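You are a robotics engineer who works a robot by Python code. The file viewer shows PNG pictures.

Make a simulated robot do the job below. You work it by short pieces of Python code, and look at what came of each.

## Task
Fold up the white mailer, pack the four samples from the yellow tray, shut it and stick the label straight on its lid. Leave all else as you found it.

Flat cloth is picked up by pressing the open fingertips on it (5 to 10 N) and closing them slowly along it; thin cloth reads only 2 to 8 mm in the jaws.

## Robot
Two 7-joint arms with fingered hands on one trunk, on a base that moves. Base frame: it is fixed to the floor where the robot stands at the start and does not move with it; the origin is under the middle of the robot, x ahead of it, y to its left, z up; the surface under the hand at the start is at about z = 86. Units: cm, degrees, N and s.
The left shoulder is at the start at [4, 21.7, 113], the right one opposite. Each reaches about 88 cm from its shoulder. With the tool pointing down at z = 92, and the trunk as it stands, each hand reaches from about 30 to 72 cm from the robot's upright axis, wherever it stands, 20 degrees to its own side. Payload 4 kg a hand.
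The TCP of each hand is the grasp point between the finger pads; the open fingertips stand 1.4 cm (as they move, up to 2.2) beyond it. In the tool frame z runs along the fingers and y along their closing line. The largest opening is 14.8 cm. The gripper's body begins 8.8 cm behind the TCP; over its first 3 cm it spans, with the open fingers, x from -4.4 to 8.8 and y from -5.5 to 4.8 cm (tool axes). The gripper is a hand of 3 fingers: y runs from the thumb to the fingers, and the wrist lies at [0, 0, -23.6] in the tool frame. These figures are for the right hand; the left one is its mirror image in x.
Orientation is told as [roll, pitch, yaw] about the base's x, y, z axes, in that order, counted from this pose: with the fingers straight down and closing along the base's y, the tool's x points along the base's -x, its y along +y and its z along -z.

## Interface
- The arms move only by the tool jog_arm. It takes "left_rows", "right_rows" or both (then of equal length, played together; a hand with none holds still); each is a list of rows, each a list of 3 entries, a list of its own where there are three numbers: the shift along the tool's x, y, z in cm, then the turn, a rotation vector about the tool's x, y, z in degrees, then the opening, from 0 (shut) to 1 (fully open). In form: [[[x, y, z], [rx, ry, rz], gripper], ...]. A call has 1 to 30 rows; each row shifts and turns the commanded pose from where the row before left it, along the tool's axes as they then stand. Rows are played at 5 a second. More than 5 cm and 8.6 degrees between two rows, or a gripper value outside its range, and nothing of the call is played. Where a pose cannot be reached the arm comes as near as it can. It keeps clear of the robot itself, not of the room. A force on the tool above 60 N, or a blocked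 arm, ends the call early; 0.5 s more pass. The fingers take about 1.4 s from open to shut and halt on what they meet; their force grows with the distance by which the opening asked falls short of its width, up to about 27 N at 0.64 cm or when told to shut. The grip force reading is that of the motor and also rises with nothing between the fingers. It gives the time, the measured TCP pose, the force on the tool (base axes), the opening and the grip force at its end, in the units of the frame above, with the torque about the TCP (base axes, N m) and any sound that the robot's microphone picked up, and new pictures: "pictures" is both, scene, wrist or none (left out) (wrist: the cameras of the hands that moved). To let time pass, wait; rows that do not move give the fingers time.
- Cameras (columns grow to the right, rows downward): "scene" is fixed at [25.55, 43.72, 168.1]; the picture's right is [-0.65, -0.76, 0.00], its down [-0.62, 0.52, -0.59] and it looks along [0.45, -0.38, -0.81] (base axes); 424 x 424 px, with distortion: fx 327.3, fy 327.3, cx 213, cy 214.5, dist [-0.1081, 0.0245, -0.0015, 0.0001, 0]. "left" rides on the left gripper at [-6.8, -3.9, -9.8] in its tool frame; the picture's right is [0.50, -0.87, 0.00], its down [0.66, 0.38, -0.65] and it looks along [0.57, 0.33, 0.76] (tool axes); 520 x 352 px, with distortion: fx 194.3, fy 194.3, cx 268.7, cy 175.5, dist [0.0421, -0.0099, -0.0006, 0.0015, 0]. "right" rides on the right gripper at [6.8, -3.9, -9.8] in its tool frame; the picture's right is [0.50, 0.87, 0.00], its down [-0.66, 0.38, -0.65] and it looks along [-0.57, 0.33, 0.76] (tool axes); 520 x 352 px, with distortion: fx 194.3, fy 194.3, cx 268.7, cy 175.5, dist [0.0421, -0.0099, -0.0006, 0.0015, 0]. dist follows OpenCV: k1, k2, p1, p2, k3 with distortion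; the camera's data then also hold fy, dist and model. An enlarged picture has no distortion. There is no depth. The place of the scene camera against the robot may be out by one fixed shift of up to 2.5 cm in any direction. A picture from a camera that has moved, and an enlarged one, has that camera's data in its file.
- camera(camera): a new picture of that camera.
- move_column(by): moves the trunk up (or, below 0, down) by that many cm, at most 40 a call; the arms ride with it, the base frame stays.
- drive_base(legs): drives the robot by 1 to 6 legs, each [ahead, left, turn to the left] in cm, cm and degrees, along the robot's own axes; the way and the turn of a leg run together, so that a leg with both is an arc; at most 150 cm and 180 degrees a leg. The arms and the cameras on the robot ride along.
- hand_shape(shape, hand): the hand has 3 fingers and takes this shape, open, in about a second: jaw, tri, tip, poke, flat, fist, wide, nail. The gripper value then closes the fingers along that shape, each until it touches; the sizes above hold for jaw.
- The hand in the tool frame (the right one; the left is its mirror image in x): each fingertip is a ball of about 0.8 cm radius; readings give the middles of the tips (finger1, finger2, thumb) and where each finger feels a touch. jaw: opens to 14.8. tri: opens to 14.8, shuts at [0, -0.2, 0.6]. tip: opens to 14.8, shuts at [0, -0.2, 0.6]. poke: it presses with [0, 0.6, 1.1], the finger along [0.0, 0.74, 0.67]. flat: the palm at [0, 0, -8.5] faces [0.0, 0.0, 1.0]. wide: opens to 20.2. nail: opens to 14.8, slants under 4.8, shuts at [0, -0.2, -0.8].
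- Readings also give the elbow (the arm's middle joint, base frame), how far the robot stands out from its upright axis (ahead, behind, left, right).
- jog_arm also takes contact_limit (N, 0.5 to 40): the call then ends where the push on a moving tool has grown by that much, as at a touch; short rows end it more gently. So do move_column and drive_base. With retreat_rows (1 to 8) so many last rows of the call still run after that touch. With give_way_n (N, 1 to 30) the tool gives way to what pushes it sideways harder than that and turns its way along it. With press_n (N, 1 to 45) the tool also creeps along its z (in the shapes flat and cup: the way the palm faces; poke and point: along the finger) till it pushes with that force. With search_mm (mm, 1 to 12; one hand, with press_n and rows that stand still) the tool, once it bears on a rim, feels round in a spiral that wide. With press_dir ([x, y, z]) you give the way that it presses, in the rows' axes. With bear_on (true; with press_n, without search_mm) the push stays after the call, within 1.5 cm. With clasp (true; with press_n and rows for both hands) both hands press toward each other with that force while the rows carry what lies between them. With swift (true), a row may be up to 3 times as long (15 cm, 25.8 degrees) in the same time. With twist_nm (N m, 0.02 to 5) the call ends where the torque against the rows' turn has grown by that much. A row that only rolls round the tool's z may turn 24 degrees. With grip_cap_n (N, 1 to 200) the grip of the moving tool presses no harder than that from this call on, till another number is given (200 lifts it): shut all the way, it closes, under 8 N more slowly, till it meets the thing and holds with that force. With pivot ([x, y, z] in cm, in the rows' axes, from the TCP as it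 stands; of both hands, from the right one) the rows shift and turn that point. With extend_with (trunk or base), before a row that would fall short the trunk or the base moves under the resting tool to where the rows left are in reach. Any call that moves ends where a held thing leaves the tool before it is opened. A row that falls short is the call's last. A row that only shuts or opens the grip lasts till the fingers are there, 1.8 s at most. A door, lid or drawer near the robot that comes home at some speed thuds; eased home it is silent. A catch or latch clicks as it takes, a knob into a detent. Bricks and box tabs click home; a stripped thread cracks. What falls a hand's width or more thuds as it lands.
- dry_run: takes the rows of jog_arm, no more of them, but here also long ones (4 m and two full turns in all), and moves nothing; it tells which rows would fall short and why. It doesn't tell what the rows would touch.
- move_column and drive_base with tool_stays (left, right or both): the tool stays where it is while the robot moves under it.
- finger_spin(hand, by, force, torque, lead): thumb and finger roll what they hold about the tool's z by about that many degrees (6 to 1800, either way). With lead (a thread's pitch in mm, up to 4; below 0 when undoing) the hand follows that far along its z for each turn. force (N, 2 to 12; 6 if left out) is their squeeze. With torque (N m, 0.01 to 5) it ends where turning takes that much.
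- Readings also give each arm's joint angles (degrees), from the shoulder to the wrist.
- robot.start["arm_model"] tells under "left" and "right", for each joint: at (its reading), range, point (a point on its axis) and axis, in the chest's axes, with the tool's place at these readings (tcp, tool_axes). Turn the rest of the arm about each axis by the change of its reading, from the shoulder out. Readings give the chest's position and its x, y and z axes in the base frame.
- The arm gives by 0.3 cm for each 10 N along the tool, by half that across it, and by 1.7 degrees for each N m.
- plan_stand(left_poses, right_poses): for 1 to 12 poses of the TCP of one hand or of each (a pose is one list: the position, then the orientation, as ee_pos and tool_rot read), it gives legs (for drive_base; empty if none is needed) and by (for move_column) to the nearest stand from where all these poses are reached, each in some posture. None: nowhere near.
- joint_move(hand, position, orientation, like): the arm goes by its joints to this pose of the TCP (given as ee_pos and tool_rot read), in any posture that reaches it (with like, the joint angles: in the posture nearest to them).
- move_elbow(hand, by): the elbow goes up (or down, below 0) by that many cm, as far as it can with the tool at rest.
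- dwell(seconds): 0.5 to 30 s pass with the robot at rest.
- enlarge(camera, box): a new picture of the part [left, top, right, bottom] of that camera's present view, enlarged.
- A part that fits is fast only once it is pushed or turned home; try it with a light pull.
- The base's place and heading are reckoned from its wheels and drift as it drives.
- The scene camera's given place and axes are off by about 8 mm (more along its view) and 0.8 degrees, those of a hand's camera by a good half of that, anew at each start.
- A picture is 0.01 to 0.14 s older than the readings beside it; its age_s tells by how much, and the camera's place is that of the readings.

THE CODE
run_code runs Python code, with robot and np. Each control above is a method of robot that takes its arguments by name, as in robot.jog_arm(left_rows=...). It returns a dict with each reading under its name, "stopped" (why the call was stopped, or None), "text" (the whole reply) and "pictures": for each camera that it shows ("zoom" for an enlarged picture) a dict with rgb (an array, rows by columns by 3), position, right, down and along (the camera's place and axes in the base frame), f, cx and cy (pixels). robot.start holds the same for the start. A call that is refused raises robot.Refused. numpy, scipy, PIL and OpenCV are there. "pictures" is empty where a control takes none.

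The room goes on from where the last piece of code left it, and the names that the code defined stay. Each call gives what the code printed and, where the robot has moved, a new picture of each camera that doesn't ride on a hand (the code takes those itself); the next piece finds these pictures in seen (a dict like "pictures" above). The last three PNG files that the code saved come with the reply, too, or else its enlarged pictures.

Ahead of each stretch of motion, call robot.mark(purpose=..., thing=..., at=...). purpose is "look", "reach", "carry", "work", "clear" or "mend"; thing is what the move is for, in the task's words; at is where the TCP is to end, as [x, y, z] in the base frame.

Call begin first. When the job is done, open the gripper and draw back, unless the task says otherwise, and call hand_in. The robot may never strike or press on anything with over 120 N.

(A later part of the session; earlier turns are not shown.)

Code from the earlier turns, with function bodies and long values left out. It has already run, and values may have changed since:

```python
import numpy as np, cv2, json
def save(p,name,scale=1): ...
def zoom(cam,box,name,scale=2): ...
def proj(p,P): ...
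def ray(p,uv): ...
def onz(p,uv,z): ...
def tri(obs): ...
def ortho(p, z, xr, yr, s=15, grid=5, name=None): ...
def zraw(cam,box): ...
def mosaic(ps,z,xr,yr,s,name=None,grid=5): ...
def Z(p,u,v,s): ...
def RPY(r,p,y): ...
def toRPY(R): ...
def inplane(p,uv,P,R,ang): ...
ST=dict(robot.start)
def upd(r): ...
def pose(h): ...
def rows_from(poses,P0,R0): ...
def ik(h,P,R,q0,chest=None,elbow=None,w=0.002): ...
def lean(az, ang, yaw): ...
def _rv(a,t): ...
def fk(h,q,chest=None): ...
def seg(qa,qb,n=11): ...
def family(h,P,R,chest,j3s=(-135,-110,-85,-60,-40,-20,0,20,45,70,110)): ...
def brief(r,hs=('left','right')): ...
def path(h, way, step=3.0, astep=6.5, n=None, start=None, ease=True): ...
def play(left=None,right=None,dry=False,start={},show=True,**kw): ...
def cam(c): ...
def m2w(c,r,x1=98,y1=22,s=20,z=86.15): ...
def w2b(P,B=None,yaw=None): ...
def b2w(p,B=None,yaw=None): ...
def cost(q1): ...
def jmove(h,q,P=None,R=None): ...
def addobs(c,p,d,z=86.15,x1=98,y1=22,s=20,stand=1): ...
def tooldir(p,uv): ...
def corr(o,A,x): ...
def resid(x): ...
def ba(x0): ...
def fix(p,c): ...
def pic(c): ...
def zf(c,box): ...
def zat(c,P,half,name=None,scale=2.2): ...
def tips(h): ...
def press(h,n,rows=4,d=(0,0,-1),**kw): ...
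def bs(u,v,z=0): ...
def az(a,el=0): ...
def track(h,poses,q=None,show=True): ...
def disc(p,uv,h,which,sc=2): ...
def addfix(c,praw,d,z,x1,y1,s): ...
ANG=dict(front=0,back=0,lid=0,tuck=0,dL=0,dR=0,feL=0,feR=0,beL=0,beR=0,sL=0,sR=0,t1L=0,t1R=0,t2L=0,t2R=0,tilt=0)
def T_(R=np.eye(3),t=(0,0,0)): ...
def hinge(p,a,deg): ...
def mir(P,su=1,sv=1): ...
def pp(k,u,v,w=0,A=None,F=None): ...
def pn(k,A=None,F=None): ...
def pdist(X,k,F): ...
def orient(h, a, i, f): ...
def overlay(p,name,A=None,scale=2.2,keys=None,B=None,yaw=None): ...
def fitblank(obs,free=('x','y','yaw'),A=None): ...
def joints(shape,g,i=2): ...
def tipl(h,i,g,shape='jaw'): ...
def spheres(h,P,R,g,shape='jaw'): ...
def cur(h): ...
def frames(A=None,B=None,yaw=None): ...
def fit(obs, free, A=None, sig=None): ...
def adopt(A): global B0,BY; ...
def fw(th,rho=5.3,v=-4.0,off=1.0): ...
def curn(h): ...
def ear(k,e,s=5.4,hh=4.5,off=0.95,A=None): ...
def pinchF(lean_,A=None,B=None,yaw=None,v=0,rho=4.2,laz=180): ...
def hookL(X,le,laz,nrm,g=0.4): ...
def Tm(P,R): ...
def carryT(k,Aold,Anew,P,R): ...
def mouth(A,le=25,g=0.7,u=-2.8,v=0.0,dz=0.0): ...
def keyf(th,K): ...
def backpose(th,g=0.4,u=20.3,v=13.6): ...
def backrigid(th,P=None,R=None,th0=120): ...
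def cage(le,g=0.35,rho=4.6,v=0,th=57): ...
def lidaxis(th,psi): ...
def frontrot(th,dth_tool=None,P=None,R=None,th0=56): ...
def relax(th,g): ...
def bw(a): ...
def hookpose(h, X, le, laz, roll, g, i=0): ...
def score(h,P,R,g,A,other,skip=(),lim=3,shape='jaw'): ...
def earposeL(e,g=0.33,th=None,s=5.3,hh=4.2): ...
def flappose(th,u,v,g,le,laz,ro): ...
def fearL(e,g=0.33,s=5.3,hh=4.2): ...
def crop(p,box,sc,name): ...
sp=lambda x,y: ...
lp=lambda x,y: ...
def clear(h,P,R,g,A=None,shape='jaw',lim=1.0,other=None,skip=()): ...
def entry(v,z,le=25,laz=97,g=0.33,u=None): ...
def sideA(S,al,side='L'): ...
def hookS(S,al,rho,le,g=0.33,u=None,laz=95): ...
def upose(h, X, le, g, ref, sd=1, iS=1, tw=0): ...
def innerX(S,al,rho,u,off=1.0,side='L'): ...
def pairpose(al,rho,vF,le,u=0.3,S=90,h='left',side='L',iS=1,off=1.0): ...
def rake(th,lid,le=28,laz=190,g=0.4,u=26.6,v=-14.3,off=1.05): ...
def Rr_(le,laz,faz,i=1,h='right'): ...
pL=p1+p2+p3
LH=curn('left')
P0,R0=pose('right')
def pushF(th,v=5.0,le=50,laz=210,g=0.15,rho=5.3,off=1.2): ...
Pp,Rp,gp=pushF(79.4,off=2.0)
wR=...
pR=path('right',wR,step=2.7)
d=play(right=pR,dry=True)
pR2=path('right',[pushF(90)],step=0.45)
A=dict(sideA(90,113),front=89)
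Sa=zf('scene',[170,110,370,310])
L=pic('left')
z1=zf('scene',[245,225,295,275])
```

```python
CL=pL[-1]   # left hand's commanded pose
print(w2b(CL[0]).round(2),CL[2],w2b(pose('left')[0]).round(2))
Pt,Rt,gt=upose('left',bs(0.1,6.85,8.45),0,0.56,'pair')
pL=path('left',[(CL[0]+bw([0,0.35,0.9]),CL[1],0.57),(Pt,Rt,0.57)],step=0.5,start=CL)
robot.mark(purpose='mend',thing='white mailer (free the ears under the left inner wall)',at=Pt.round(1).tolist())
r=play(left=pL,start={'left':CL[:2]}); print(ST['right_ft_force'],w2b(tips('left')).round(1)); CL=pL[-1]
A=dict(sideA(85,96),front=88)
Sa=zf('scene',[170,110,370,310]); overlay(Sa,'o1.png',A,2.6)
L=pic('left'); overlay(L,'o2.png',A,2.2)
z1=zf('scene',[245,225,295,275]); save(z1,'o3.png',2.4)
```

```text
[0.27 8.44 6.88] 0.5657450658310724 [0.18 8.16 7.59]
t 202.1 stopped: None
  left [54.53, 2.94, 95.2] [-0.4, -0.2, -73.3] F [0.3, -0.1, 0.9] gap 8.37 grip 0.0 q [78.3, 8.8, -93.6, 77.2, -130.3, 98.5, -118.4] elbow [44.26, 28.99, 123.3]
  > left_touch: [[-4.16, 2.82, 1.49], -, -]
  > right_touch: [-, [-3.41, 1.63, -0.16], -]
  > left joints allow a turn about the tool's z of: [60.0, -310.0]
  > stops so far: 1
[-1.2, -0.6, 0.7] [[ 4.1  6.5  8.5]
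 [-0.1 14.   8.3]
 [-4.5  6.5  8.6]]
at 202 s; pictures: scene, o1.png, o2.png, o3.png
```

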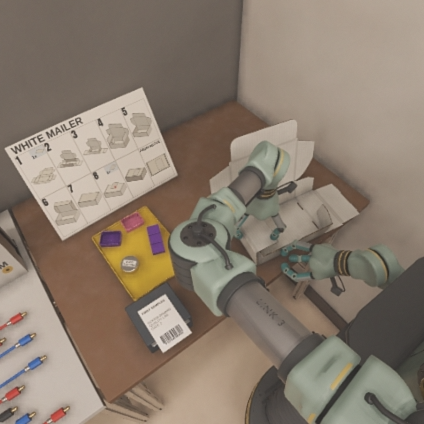

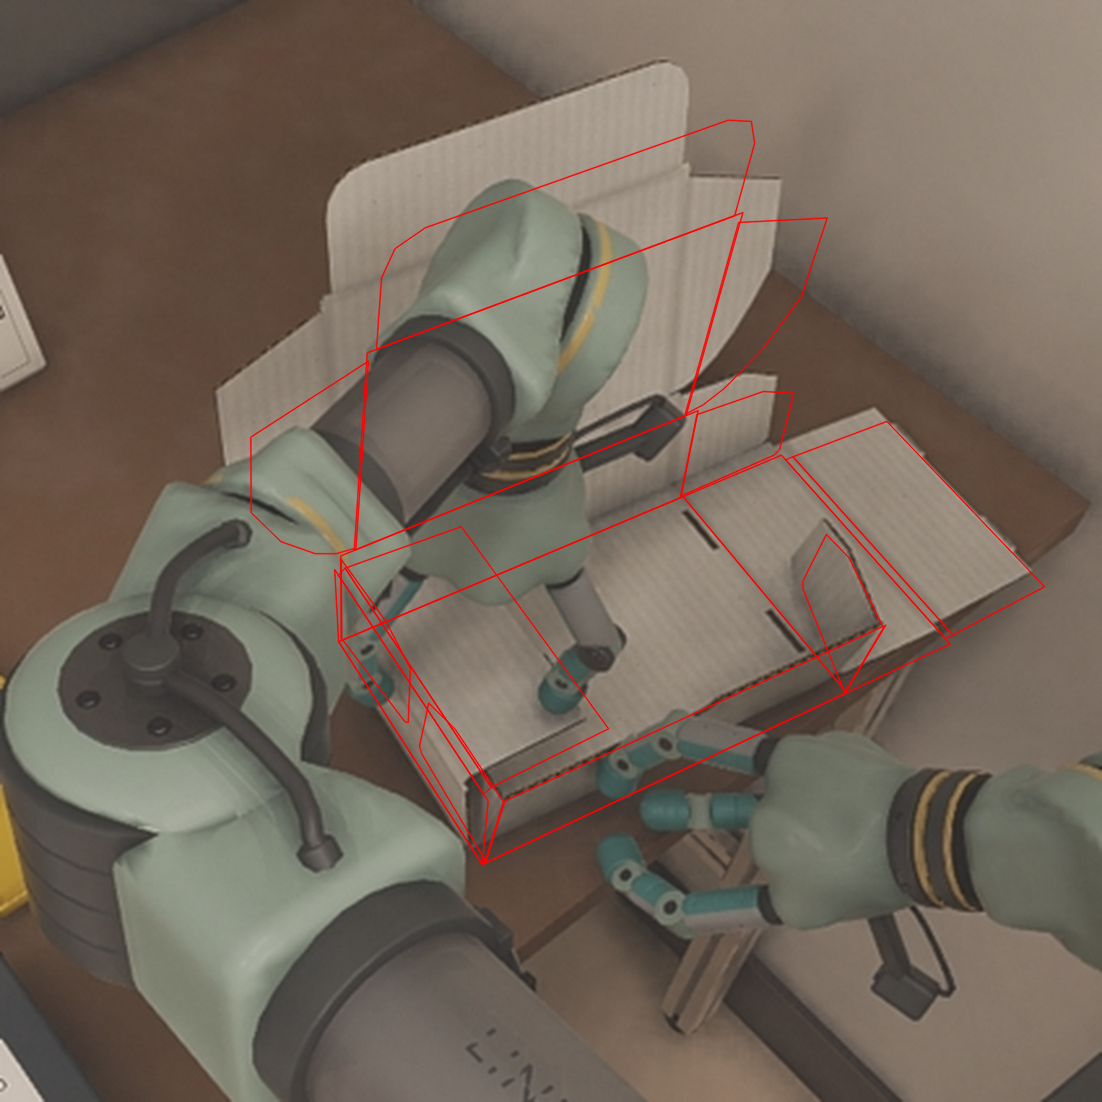

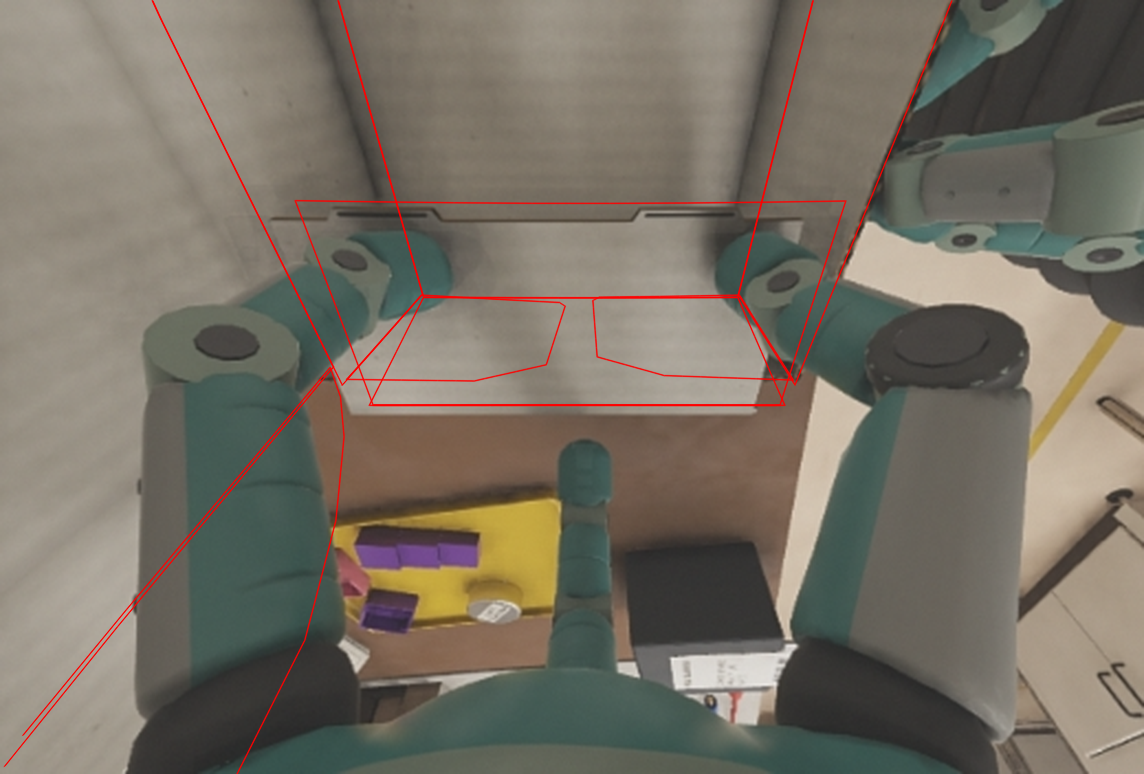

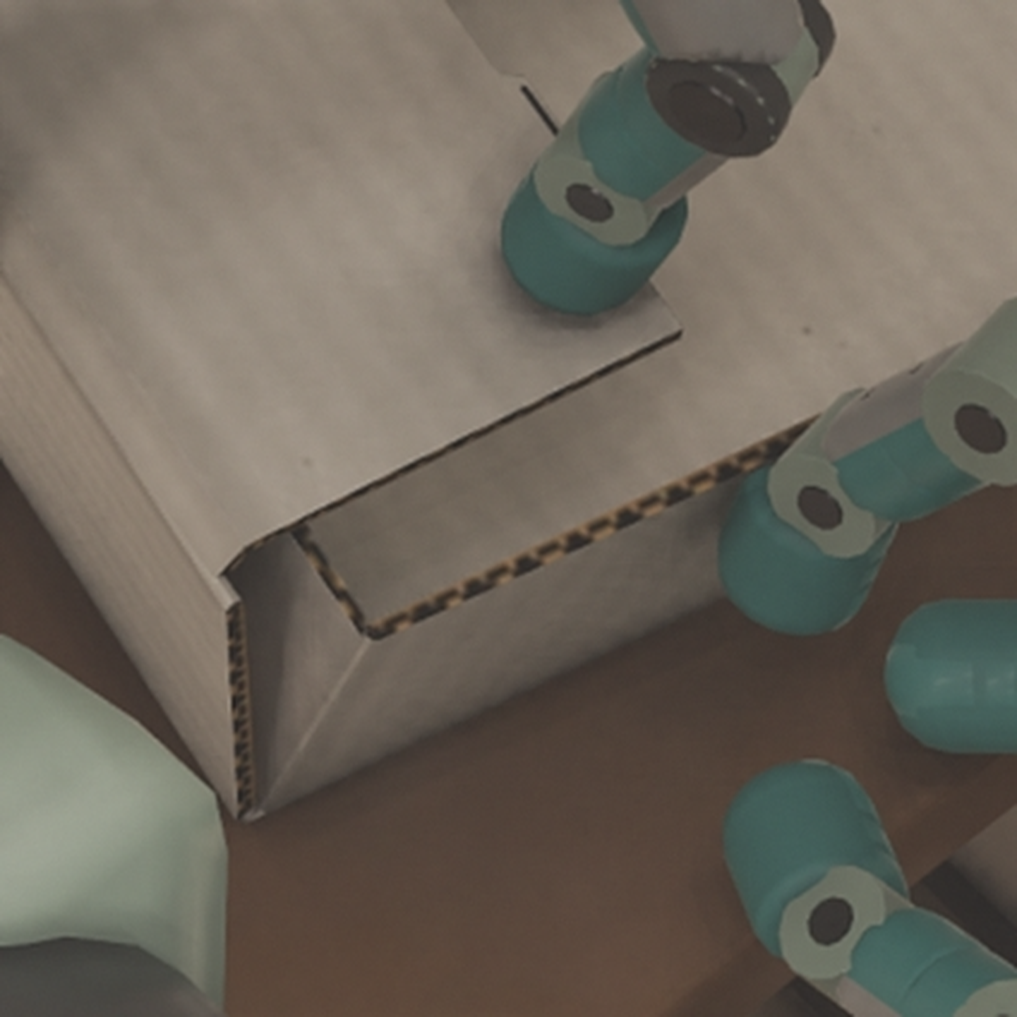

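```python
s=2.6; e=((-14.8,-11.67),(-14.8,11.67))
obs=[(Sa,s,'base',(4.06,-11.25),(700,530)),(Sa,s,'base',(-4.06,-11.25),(785,631)),(Sa,s,'iR',(7.1,-26.65),(875,407)),(Sa,s,'iR',(-7.1,-26.65),(1029,569)),(Sa,s,'beR',(13.03,-18.82),(776,376)),(Sa,s,'dR',(27.02,-16.95),(781,179)),(Sa,s,'dL',(27.02,16.95),(216,389)),(Sa,s,'lid',(29.8,10.85),(322,297)),
(L,2.2,'iL',(-7.1,26.65),(802,219)),(L,2.2,'iL',(7.1,26.65),(271,218)),(z1,2.4,'iL',(-7.1,26.65),(682,336)),(z1,2.4,'sL',(-7.8,19.1),(240,603)),(z1,2.4,'front',(-14.8,11.67),(375,630)),(z1,2.4,'base',(-7.8,11.8),(252,815)),
(Sa,s,'front',(-14.8,-11.67),(881,627)),(L,2.2,'front',e,(880,180))]
A14=fit(obs,['dx','dy','dyaw','back','lid','sL','t1L','t2L','front'],dict(sL=82,t1L=45,t2L=55,front=78,back=76,dx=1))
adopt(A14); ANG.update(feL=88,beL=88)
Ti=np.linalg.inv(frames()['iL']); print((tips('left')@Ti[:3,:3].T+Ti[:3,3]).round(2)); print(w2b(tips('left')).round(2),w2b(tips('right')).round(2))
```

```text
{'dx': (0.99, 0.0), 'dy': (-0.28, 0.0), 'dyaw': (0.28, 0.1), 'back': (78.88, 1.5), 'lid': (-1.11, 2.2), 'sL': (80.49, 0.8), 't1L': (50.42, 14.9), 't2L': (51.53, 15.1), 'front': (79.68, 0.6)} max err 0.23
B0 [53.52 -6.14 86.18] yaw -13.4
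[[ 3.13 25.65 -1.19]
 [-1.03 18.09 -0.75]
 [-5.54 25.65 -1.29]]
[[ 3.1   6.53  8.46]
 [-1.02 14.03  8.35]
 [-5.48  6.53  8.56]] [[-12.44   6.23   3.26]
 [-10.06   5.1    5.2 ]
 [-11.26   3.21   2.71]]
at 202 s; pictures: none, as the robot has not moved
```

```python
def corner(X0,s,lam,az0=300):
    g=max((s/np.sqrt(3)-0.8)/7.4,0); a=bw(az(180,90-lam))
    f=_rv(bw([0,-1,0]),np.radians(lam))@bw(az(az0))
    R=orient('left',a,0,f); return bs(*X0)-R@tipl('left',0,g),R,g
RH=curn('right')
wL=[corner((0.4,6.55,8.5),8.9,1,316),corner((-2.4,6.55,8.5),9.2,3,303),corner((-2.9,6.55,8.45),9.3,13,300)]
pL=path('left',wL,step=1.3,astep=5,start=CL)
tp=lambda w,h='left':w2b(np.array([w[0]+w[1]@tipl(h,i,w[2]) for i in range(3)])).round(1).tolist()
for w in pL: print(tp(w),{k:v for k,v in clear('left',*w,None,lim=1.2,other=RH).items() if not k.endswith('0-iL')})
o=track('left',pL)
d=play(left=pL,dry=True)
```

```text
[[2.9, 6.7, 8.5], [-1.1, 14.5, 8.5], [-5.8, 7.1, 8.4]] {'tip1-sL': 1.1, 'tip1-tL': 1.0, 'f2-iL': 1.1, 'tip2-iL': 0.0}
[[2.2, 6.6, 8.5], [-1.4, 14.6, 8.5], [-6.5, 7.5, 8.4]] {'tip1-sL': 1.2, 'tip1-tL': 1.1, 'f2-iL': 1.0, 'tip2-iL': 0.0}
[[1.4, 6.5, 8.5], [-1.7, 14.8, 8.5], [-7.3, 8.0, 8.4]] {'f2-iL': 1.0, 'tip2-iL': -0.0}
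[[0.4, 6.5, 8.5], [-2.1, 15.0, 8.5], [-8.2, 8.6, 8.3]] {'tip2-front': 0.8, 'tip2-iL': 0.5}
[[-0.8, 6.5, 8.5], [-2.5, 15.3, 8.5], [-9.3, 9.4, 8.3]] {'tip2-front': 0.6}
[[-1.9, 6.5, 8.5], [-2.8, 15.6, 8.5], [-10.2, 10.2, 8.2]] {'tip2-front': 0.9}
[[-2.4, 6.5, 8.5], [-2.9, 15.7, 8.5], [-10.6, 10.7, 7.9]] {'tip2-front': 1.0}
[[-2.7, 6.5, 8.6], [-2.9, 15.8, 8.5], [-10.7, 10.9, 7.5]] {'tip2-front': 0.8}
[[-2.8, 6.5, 8.5], [-2.9, 15.8, 8.5], [-10.7, 11.0, 7.0]] {'tip2-front': 0.7, 'tip2-feL': 1.1}
[[-2.9, 6.5, 8.4], [-2.9, 15.8, 8.4], [-10.7, 11.1, 6.6]] {'tip2-front': 0.7, 'tip2-feL': 1.0}
    [  78.    9.  -94.   77. -130.   98. -121.] 0.0 [ 44.  29. 123.]
    [  79.   11.  -95.   81. -130.   97. -125.] 0.0 [ 44.  30. 124.]
    [  79.   13.  -97.   88. -131.   96. -129.] 0.0 [ 44.  32. 124.]
    [  80.   15.  -99.   94. -133.   94. -132.] 0.0 [ 44.  33. 124.]
    [  79.   17. -101.  102. -143.   91. -125.] 0.0 [ 44.  34. 124.]
every row is in reach
left fingertips at the last pose, as now bent (base frame): [[52.1, 1.4, 94.6], [54.2, 9.8, 94.7], [46.1, 7.3, 92.9]]
at 202 s; pictures: scene
```

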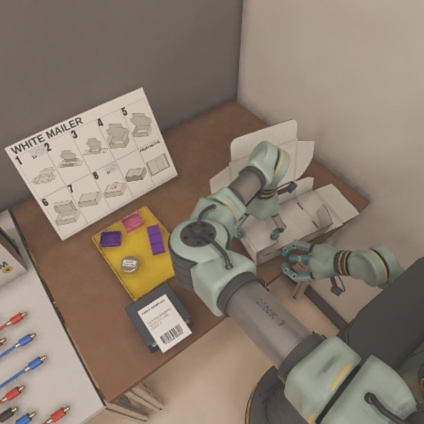

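```python
wL=[corner((0.4,6.55,8.5),8.9,-1.5,316),corner((-2.4,6.55,8.5),9.2,2,303),corner((-2.9,6.55,8.45),9.3,13,300)]
pL=path('left',wL,step=1.3,astep=5,start=CL)
robot.mark(purpose='mend',thing='white mailer (grip the front left corner: inner, outer and front wall)',at=pL[-1][0].round(1).tolist())
r=play(left=pL,start={'left':CL[:2]}); CL=pL[-1]; print(ST['right_ft_force'],w2b(tips('left')).round(1))
Sa=zf('scene',[170,110,370,310]); overlay(Sa,'o1.png',{},2.6)
L=pic('left'); overlay(L,'o2.png',{},2.2)
Rr=pic('right'); overlay(Rr,'o3.png',{},2.2)
```

```text
t 204.8 stopped: None
  left [50.43, 6.01, 94.72] [12.8, -0.4, -103.3] F [-0.9, -0.3, 2.6] gap 9.07 grip 0.1 q [79.5, 17.6, -100.8, 104.0, -143.8, 92.0, -123.6] elbow [43.95, 34.43, 123.88]
  > left_touch: [[-5.11, 2.38, 1.53], -, -]
  > left joints allow a turn about the tool's z of: [80.0, -310.0]
  > stops so far: 1
[-0.3, 0.7, -0.9] [[ -3.    6.4   8.6]
 [ -3.2  15.7   8.6]
 [-10.9  11.1   6.8]]
at 205 s; pictures: scene, o1.png, o2.png, o3.png
```

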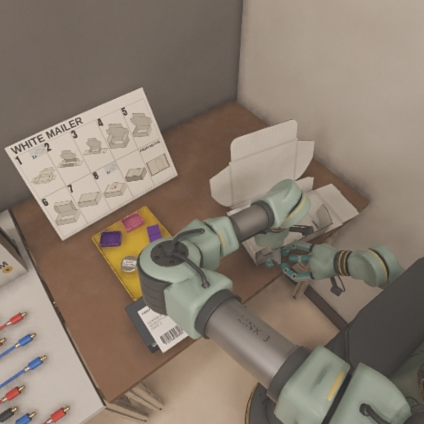

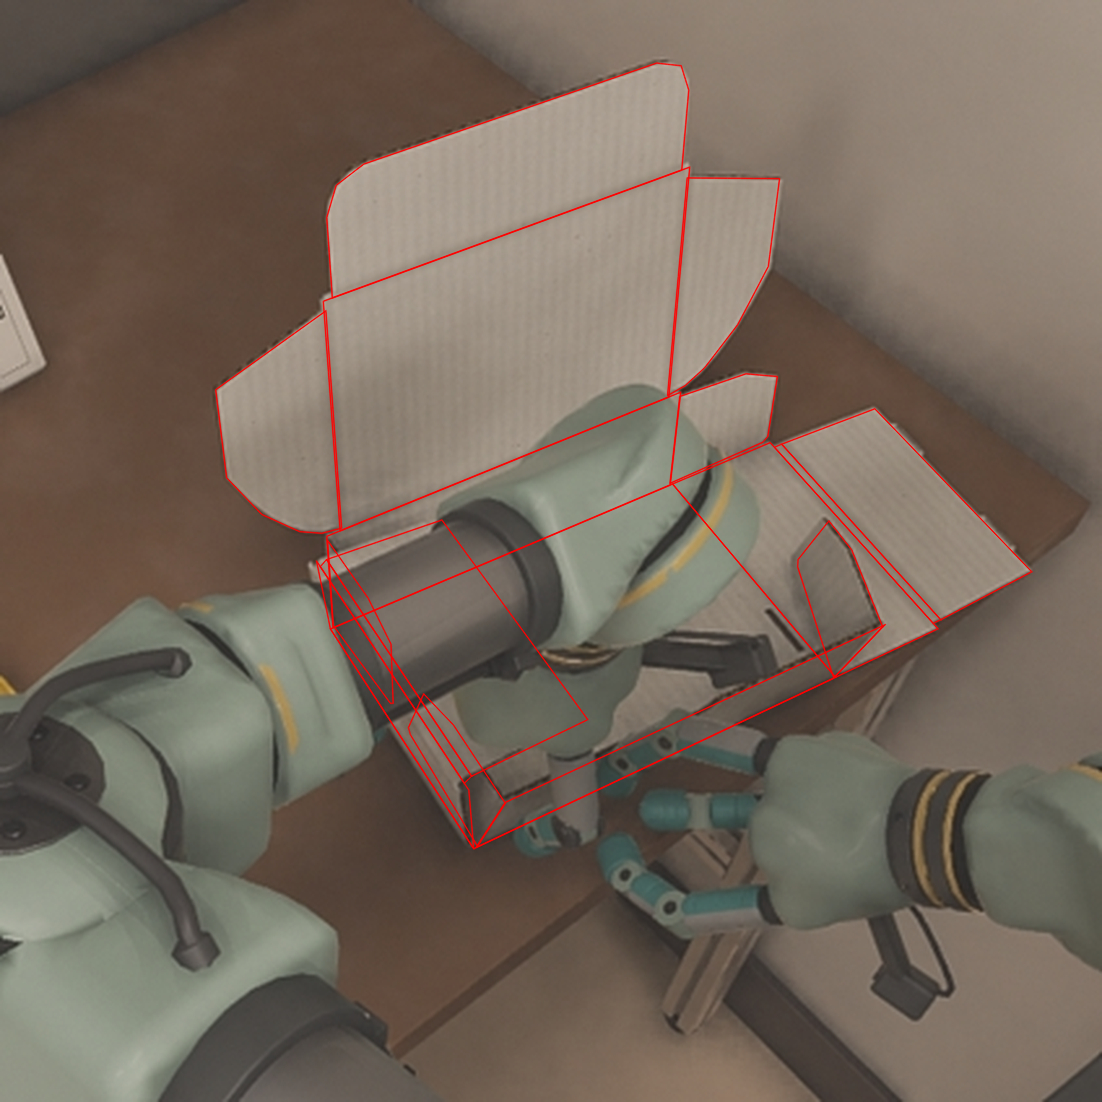

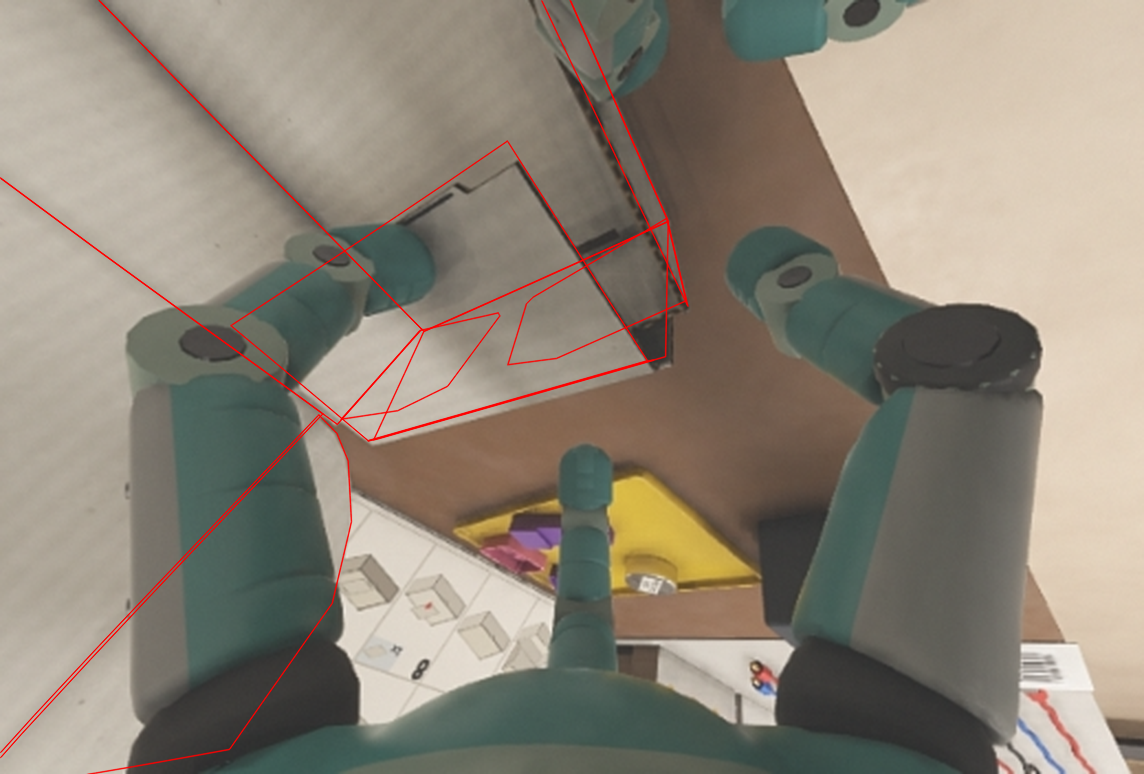

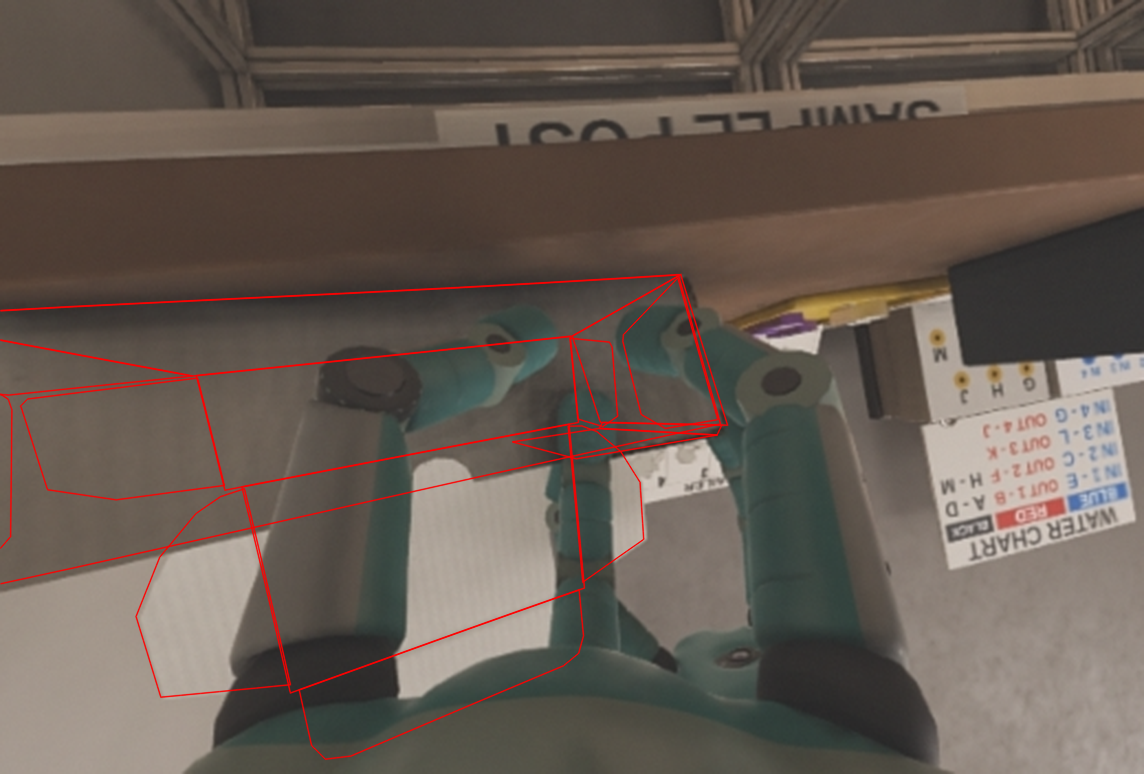

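```python
ANG.update(sL=78.5,t1L=51,t2L=52)
LH=curn('left'); P0,R0=pose('right')
def rk(th,lid,le,g,u,off=1.05,laz=197):
    A=dict(back=th,lid=lid); X=pp('dR',u,-14.0,-off,A); R=Rr_(le,laz,0)
    return X-R@tipl('right',1,max(g,0.02)),R,g
Pk,Rk,gk=rk(78.9,-1,27,0.36,26.2,1.5)
wR=[(P0+bw([-1.3,-2.5,0.6]),R0,0.15),(bs(-11,-6,9.5),Rr_(48,208,18),0.2),(bs(-3,-11.5,16),Rr_(42,203,8),0.3),(Pk+bw([-2.5,0,4.6]),Rr_(31,198,0),0.36),(Pk+bw([0.5,0,3.9]),Rk,0.36),(Pk+bw([0.6,0,1.8]),Rk,0.36),(Pk,Rk,gk)]
pR=path('right',wR,step=2.7)
for w in pR: print(w2b(w[0]).round(1),round(w[2],2),clear('right',*w,None,lim=1.2,other=LH))
wR2=[rk(82,0,26,0.27,25.9),rk(85,2,25,0.16,25.7),rk(88,4,25,0.05,25.6),rk(89,5,25,0.0,25.6)]
pR2=path('right',wR2,step=1.0,start=pR[-1]); pR2+=[pR2[-1]]
print(clear('right',*pR2[-1],dict(back=89,lid=5),lim=1.5,other=LH))
print(len(pR),len(pR2),[round(w[2],2) for w in pR2])
d=play(right=pR+pR2,dry=True)
```

```text
[-12.5   3.4   4.3] 0.15 {'f1-front': 0.8, 'tip1-front': 1.0}
[-12.9   2.1   4.7] 0.15 {'f1-front': 1.1}
[-12.6   0.8   5.2] 0.16 {'f1-front': 0.9, 'tip1-front': 0.9}
[-12.2  -0.7   6. ] 0.17 {'f1-front': 1.0, 'tip1-front': 0.5}
[-11.8  -2.5   7.1] 0.18 {'tip1-front': 0.8}
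[-11.3  -4.5   8.4] 0.19 {'tip2-front': 1.0}
[-10.8  -6.3   9.8] 0.2 {'tip2-front': 1.1}
[-9.6 -7.9 11.3] 0.23 {}
[-7.6 -9.3 12.9] 0.25 {}
[ -5.2 -10.4  14.5] 0.28 {}
[ -2.9 -11.4  16. ] 0.3 {}
[ -0.7 -12.2  17.6] 0.32 {}
[  1.6 -12.9  19.2] 0.33 {}
[  3.8 -13.3  20.4] 0.34 {}
[  5.9 -13.6  21.1] 0.35 {}
[  7.9 -13.7  21.1] 0.36 {}
[  9.8 -13.7  20.6] 0.36 {}
[ 10.1 -13.7  19.5] 0.36 {'tip1-dR': 0.7}
[ 10.  -13.7  17.9] 0.36 {'f1-dR': 0.7, 'tip1-dR': 0.6}
[  9.5 -13.7  16.6] 0.36 {'f1-dR': 0.4, 'tip1-dR': 0.4}
{'f0-lid': 0.8, 'f0-dR': -0.0, 'tip0-dR': -0.6, 'f1-dR': 0.5, 'tip1-dR': -0.2, 'f2-dR': -0.0, 'tip2-dR': -0.6}
20 6 [np.float64(0.33), np.float64(0.28), np.float64(0.17), np.float64(0.07), np.float64(0.0), np.float64(0.0)]
every row is in reach
right fingertips at the last pose, as now bent (base frame): [[57.0, -19.4, 103.4], [59.1, -21.7, 104.4], [56.2, -22.5, 102.9]]
at 205 s; pictures: scene
```

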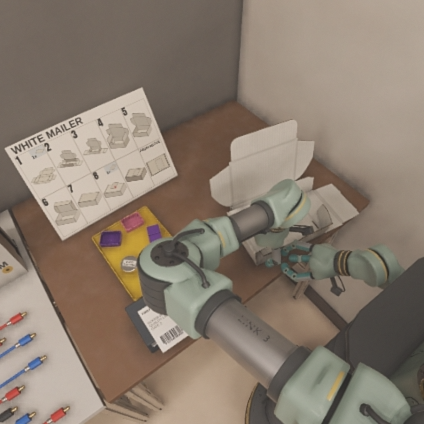

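```python
robot.mark(purpose='reach',thing='white mailer (lid, to hold the back wall upright)',at=Pk.round(1).tolist())
r=play(right=pR,show=False)
if not r['stopped']:
    pR2=path('right',wR2,step=0.8,n=7); pR2+=[pR2[-1]]*2
    robot.mark(purpose='work',thing='white mailer (hold the back wall upright)',at=pR2[-1][0].round(1).tolist())
    r=play(right=pR2,grip_cap_n=14)
print(r['stopped'],ST['left_ft_force'],ST['left_touch'])
A=dict(back=89,lid=5)
Sa=zf('scene',[170,110,370,310]); overlay(Sa,'o1.png',A,2.6)
L=pic('left'); overlay(L,'o2.png',A,2.2)
Rr=pic('right'); overlay(Rr,'o3.png',A,2.2)
```

```text
t 212.6 stopped: None
  right [57.19, -21.26, 104.1] [19.2, -16.1, -47.6] F [-0.4, -0.2, 3.1] gap 1.95 grip 13.8 q [40.6, 22.0, -14.9, 107.0, 149.6, 150.0, 91.9] elbow [26.95, -28.26, 107.24]
  > left_mean force: [0.14, 0.27, 0.87]
  > left_touch: [[-5.01, 2.48, 1.51], -, -]
  > right_mean force: [-0.09, -0.11, 1.21]
  > right_touch: [[0.12, 0.1, 0.75], [-0.63, 0.47, 0.08], [-0.25, -0.79, 0.74]]
  > right joints allow a turn about the tool's z of: [100.0, -280.0]
  > stops so far: 1
None [0.5, 0.6, 1.2] [[-5.01, 2.48, 1.51], None, None]
at 213 s; pictures: scene, o1.png, o2.png, o3.png
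```

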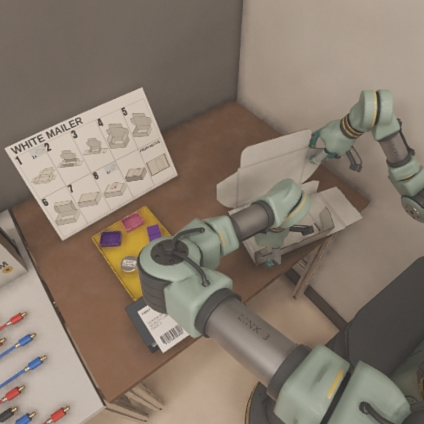

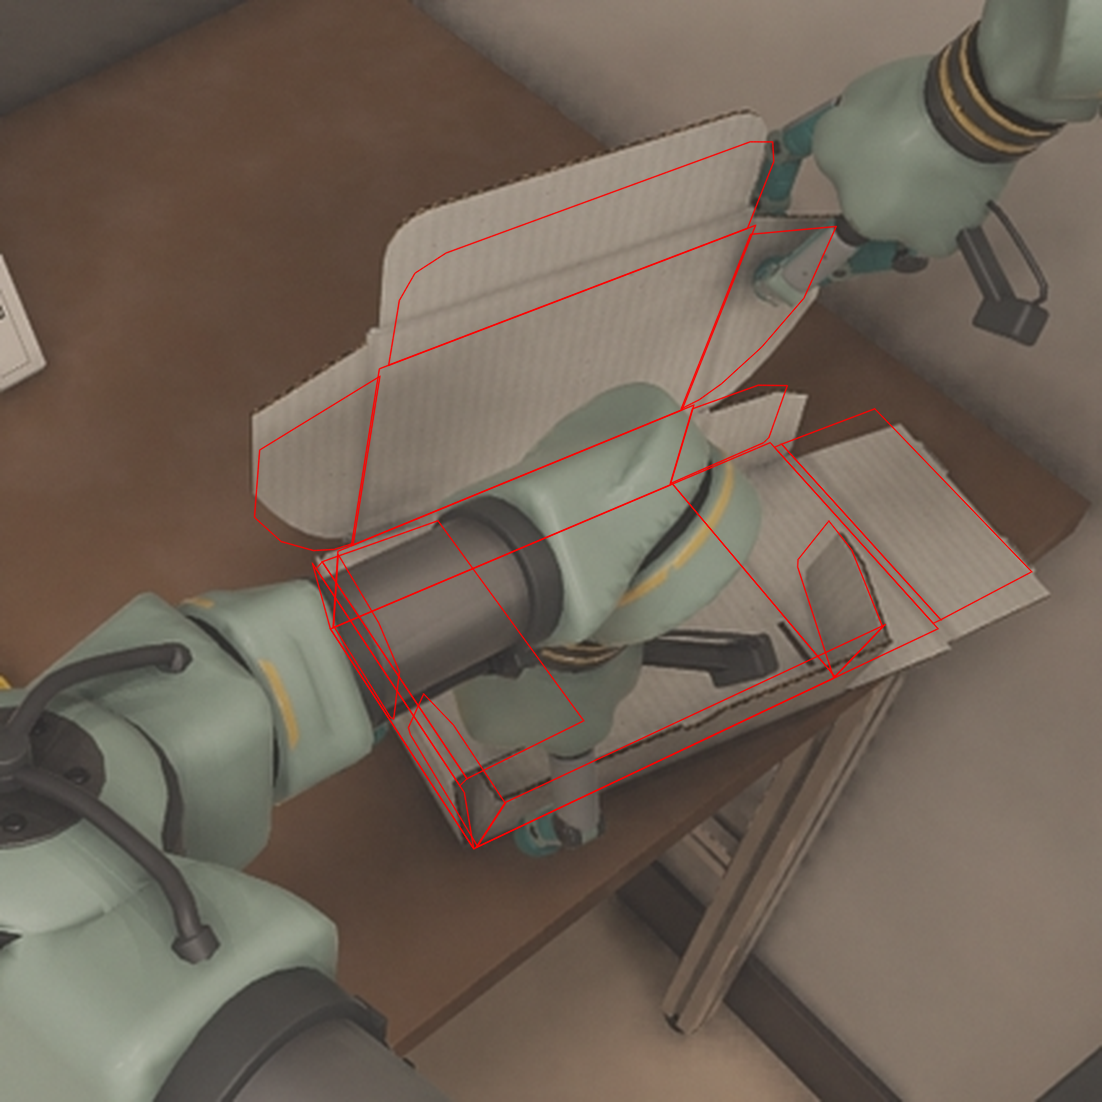

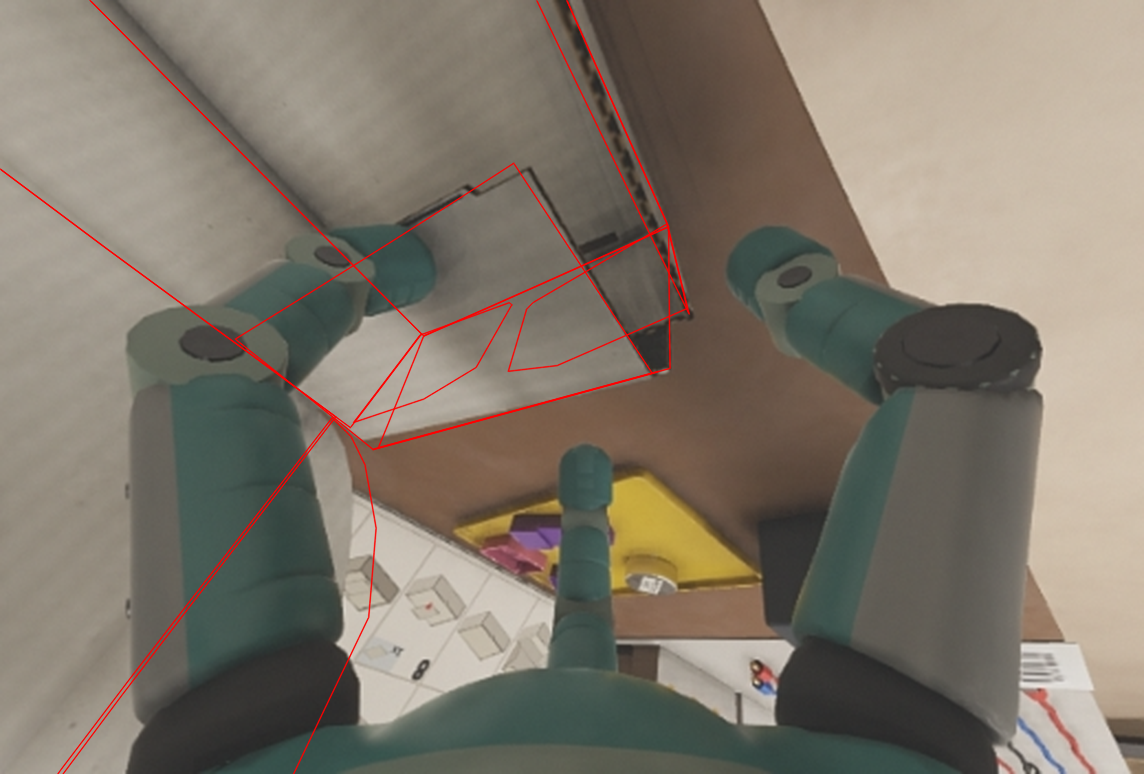

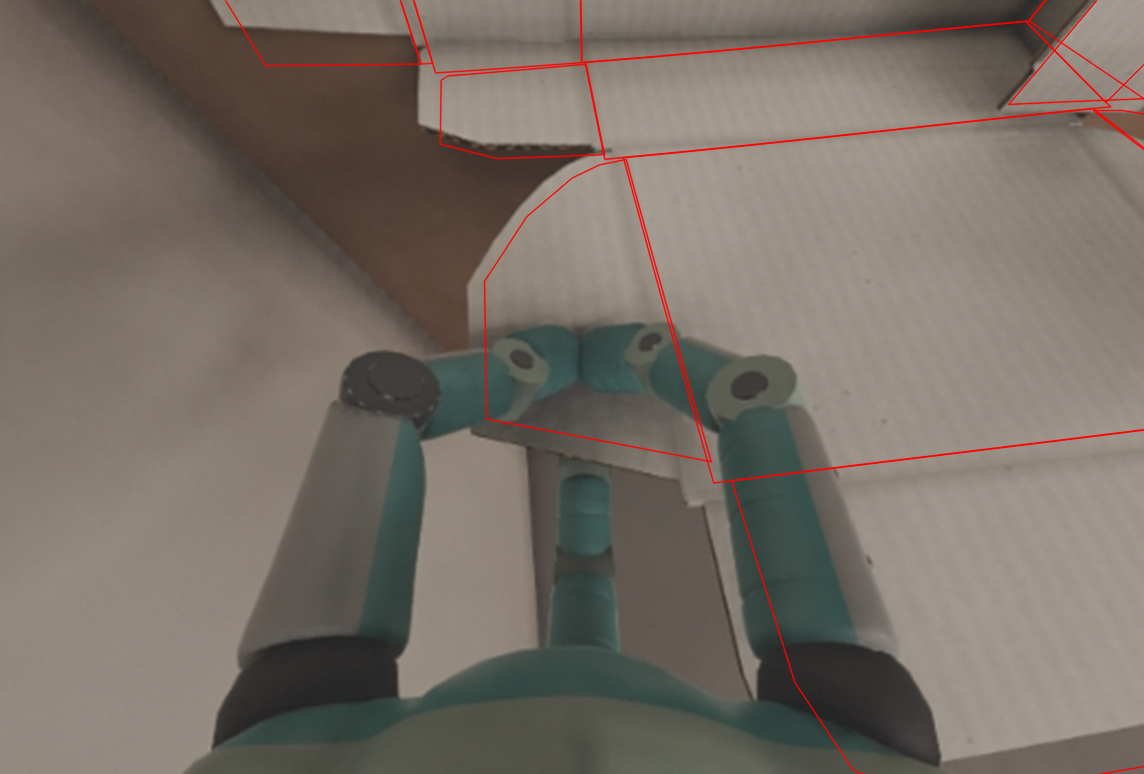

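```python
s=2.6; e=((-14.8,-11.67),(-14.8,11.67))
obs=[(Sa,s,'base',(-4.06,-11.25),(797,644)),(Sa,s,'iR',(7.1,-26.65),(900,423)),(Sa,s,'iR',(-7.1,-26.65),(1049,593)),(Sa,s,'beR',(13.03,-18.82),(808,395)),(Sa,s,'dR',(27.02,-16.95),(836,216)),(Sa,s,'dL',(27.02,16.95),(251,412)),(Sa,s,'lid',(29.8,10.85),(367,331)),
(L,2.2,'iL',(-7.1,26.65),(531,167)),(L,2.2,'front',(-14.8,11.67),(690,315)),(L,2.2,'sL',(-7.8,19.1),(667,372)),(Sa,s,'sL',(-7.8,19.1),(455,783)),(Sa,s,'front',(-14.8,11.67),(502,799)),(Sa,s,'front',(-14.8,-11.67),(890,641)),
(Rr,2.2,'iR',(7.1,-26.65),(226,26)),(Rr,2.2,'beR',(13.03,-18.82),(420,125)),(Rr,2.2,'dR',(27.02,-16.95),(471,433)),(Rr,2.2,'iL',(7.1,26.65),(1001,108)),(Rr,2.2,'lid',(29.8,-10.85),(686,505))]
A15=fit(obs,['dx','dy','dyaw','back','lid','sL','t1L','t2L','front'],dict(back=86,lid=3,dyaw=-2))
adopt(A15)
Ti=np.linalg.inv(frames()['iL']); print((tips('left')@Ti[:3,:3].T+Ti[:3,3]).round(2)); print(w2b(tips('left')).round(2))
```

```text
{'dx': (-0.41, 0.0), 'dy': (-0.14, 0.0), 'dyaw': (-2.73, 0.1), 'back': (86.46, 1.1), 'lid': (0.3, 1.6), 'sL': (78.03, 0.7), 't1L': (36.53, 13.7), 't2L': (67.06, 14.2), 'front': (78.96, 0.6)} max err 0.28
B0 [53.11 -6.28 86.18] yaw -16.1
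[[ -3.    26.12  -1.26]
 [ -3.65  16.78  -0.92]
 [-11.11  21.9    0.68]]
[[ -2.97   6.52   8.62]
 [ -3.61  15.77   8.56]
 [-11.    10.74   6.83]]
at 213 s; pictures: none, as the robot has not moved
```

```python
def corner(X0,s,lam,mu,az0=300):
    g=max((s/np.sqrt(3)-0.8)/7.4,0)
    Rt=_rv(bw([0,-1,0]),np.radians(lam))@_rv(bw([-1,0,0]),np.radians(mu))
    R=Rt@orient('left',[0,0,1.],0,bw(az(az0))); return b2w(X0)-R@tipl('left',0,g),R,g
def cfit(S,al,rho,off,lam,mu,uT=-8.6):
    X=w2b(innerX(S,al,rho,0,off)); s=6.0
    for _ in range(6):
        w=corner([X[0],X[1],X[2]],s,lam,mu); t=w2b(np.array([w[0]+w[1]@tipl('left',i,w[2]) for i in range(3)]))
        s+=(12.58+t[1][2]/np.tan(np.radians(S)))-t[1][1]; X[0]+=uT-t[2][0]
    return corner(X,s,lam,mu)
W=[corner([-2.9,6.5,8.55],8.7,11,11),corner([-2.9,6.5,8.45],7.6,10,14),cfit(84,101,5.75,1.22,9,13,-8.65),cfit(86.5,114,5.55,1.15,8,8),cfit(87.5,130,5.3,1.05,7,4),cfit(88.5,150,4.9,0.98,6,0),cfit(89,170,4.6,0.9,5,0)]
RH=curn('right')
for w in W: print(tp(w),round(w[2],2),{k:v for k,v in clear('left',*w,dict(front=89),lim=1.5,other=RH).items() if not k.endswith(('iL','sL','tL','eL'))})
o=track('left',W); d=play(left=path('left',W,step=1.5,start=CL),dry=True)
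```

```text
[[-2.9, 6.5, 8.5], [-2.6, 15.0, 6.9], [-10.1, 10.8, 6.3]] 0.57 {'tip2-front': 1.2}
[[-2.9, 6.5, 8.5], [-2.6, 13.9, 6.6], [-9.2, 10.2, 6.4]] 0.48 {'f2-front': 1.0, 'tip2-front': 0.3}
[[-2.6, 6.3, 8.3], [-2.4, 13.3, 6.7], [-8.7, 9.8, 6.5]] 0.45 {'f2-front': 0.5, 'tip2-front': -0.3}
[[-2.8, 6.1, 6.7], [-2.6, 12.9, 5.7], [-8.6, 9.5, 5.4]] 0.43 {'f2-front': 0.4, 'tip2-front': -0.3}
[[-3.4, 6.7, 5.1], [-3.3, 12.8, 4.7], [-8.6, 9.7, 4.3]] 0.37 {'f2-front': 0.4, 'tip2-front': -0.3}
[[-4.5, 8.0, 3.8], [-4.5, 12.7, 3.8], [-8.6, 10.3, 3.3]] 0.26 {'f2-front': 0.5, 'tip2-front': -0.3}
[[-5.9, 9.5, 3.0], [-5.9, 12.6, 3.0], [-8.6, 11.1, 2.7]] 0.14 {'f0-front': 1.4, 'tip0-front': 1.0, 'tip1-front': 1.3, 'f2-front': 0.6, 'tip2-front': -0.3}
    [  74.   24.  -95.  101. -136.   80. -134.] 0.0 [ 43.  38. 121.]
    [  73.   24.  -93.   99. -133.   78. -136.] 0.0 [ 42.  38. 121.]
    [  75.   19.  -96.   95. -134.   83. -135.] 0.0 [ 43.  35. 121.]
    [  75.   16.  -99.   93. -135.   85. -134.] 0.0 [ 43.  34. 121.]
    [  75.   16. -102.   94. -137.   88. -133.] 0.0 [ 43.  33. 121.]
every row is in reach
left fingertips at the last pose, as now bent (base frame): [[50.9, 1.1, 89.2], [53.4, 10.0, 89.2], [44.6, 7.8, 88.5]]
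at 213 s; pictures: scene
```

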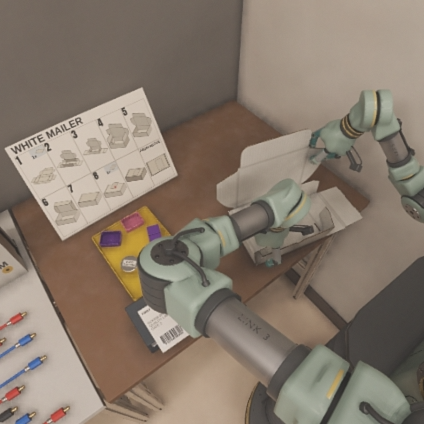

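```python
robot.mark(purpose='work',thing='white mailer (hold the back wall upright)',at=pose('right')[0].round(1).tolist())
r=press('right',5,rows=2,bear_on=True)
pL=path('left',W[:5],step=0.7,astep=4,start=CL)
robot.mark(purpose='work',thing='white mailer (roll the left inner wall down)',at=pL[-1][0].round(1).tolist())
r=play(left=pL,start={'left':CL[:2]},contact_limit=8); print(len(pL),ST['right_ft_force'],w2b(tips('left')).round(1))
if not r['stopped']: CL=pL[-1]
A=dict(sideA(87.5,130),front=88)
Sa=zf('scene',[170,110,370,310]); overlay(Sa,'o1.png',A,2.6)
L=pic('left'); overlay(L,'o2.png',A,2.2)
Rr=pic('right'); overlay(Rr,'o3.png',A,2.2)
```

```text
t 213.3 stopped: None
  right [57.06, -21.24, 104.19] [19.3, -16.2, -47.7] F [0.0, -0.4, 5.5] gap 1.6 grip 13.9 q [40.6, 22.0, -14.9, 107.2, 149.5, 150.0, 91.9] elbow [27.11, -28.6, 106.94]
  > left_mean force: [0.45, -0.47, 1.25]
  > left_touch: [[-4.96, 2.4, 1.44], -, -]
  > right_mean force: [-0.36, -0.04, 4.75]
  > right_still pressing with: 5
  > right_touch: [[0.22, 0.13, 0.69], [-0.67, 0.41, 0.25], -]
  > right joints allow a turn about the tool's z of: [100.0, -280.0]
  > stops so far: 1
t 216.0 stopped: stopped in row 9 (left hand): the force on the tool changed by as much as was asked; the commanded pose now lies on the row's line, as far along as the tool got
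  left [51.15, 4.41, 93.54] [8.5, -9.9, -107.4] F [-0.5, -0.2, 0.7] gap 6.02 grip 0.0 q [75.4, 20.4, -95.5, 98.1, -133.3, 82.0, -134.0] elbow [43.39, 36.34, 121.52]
  > left_touch: [[-2.43, 1.9, 1.25], -, [0.03, -3.16, 0.5]]
  > right_still pressing with: 5
  > right_touch: [[0.2, -0.01, 0.58], [-0.62, 0.34, 0.22], -]
  > left joints allow a turn about the tool's z of: [50.0, -330.0]
  > stops so far: 1
  > stopped in row 9 (left hand): the force on the tool changed by as much as was asked; the commanded pose now lies on the row's line, as far along as the tool got
12 [-0.5, -0.4, 5.5] [[-3.3  6.9  7.7]
 [-3.  12.7  6.7]
 [-8.6  9.6  6.3]]
at 216 s; pictures: scene, o1.png, o2.png, o3.png
```

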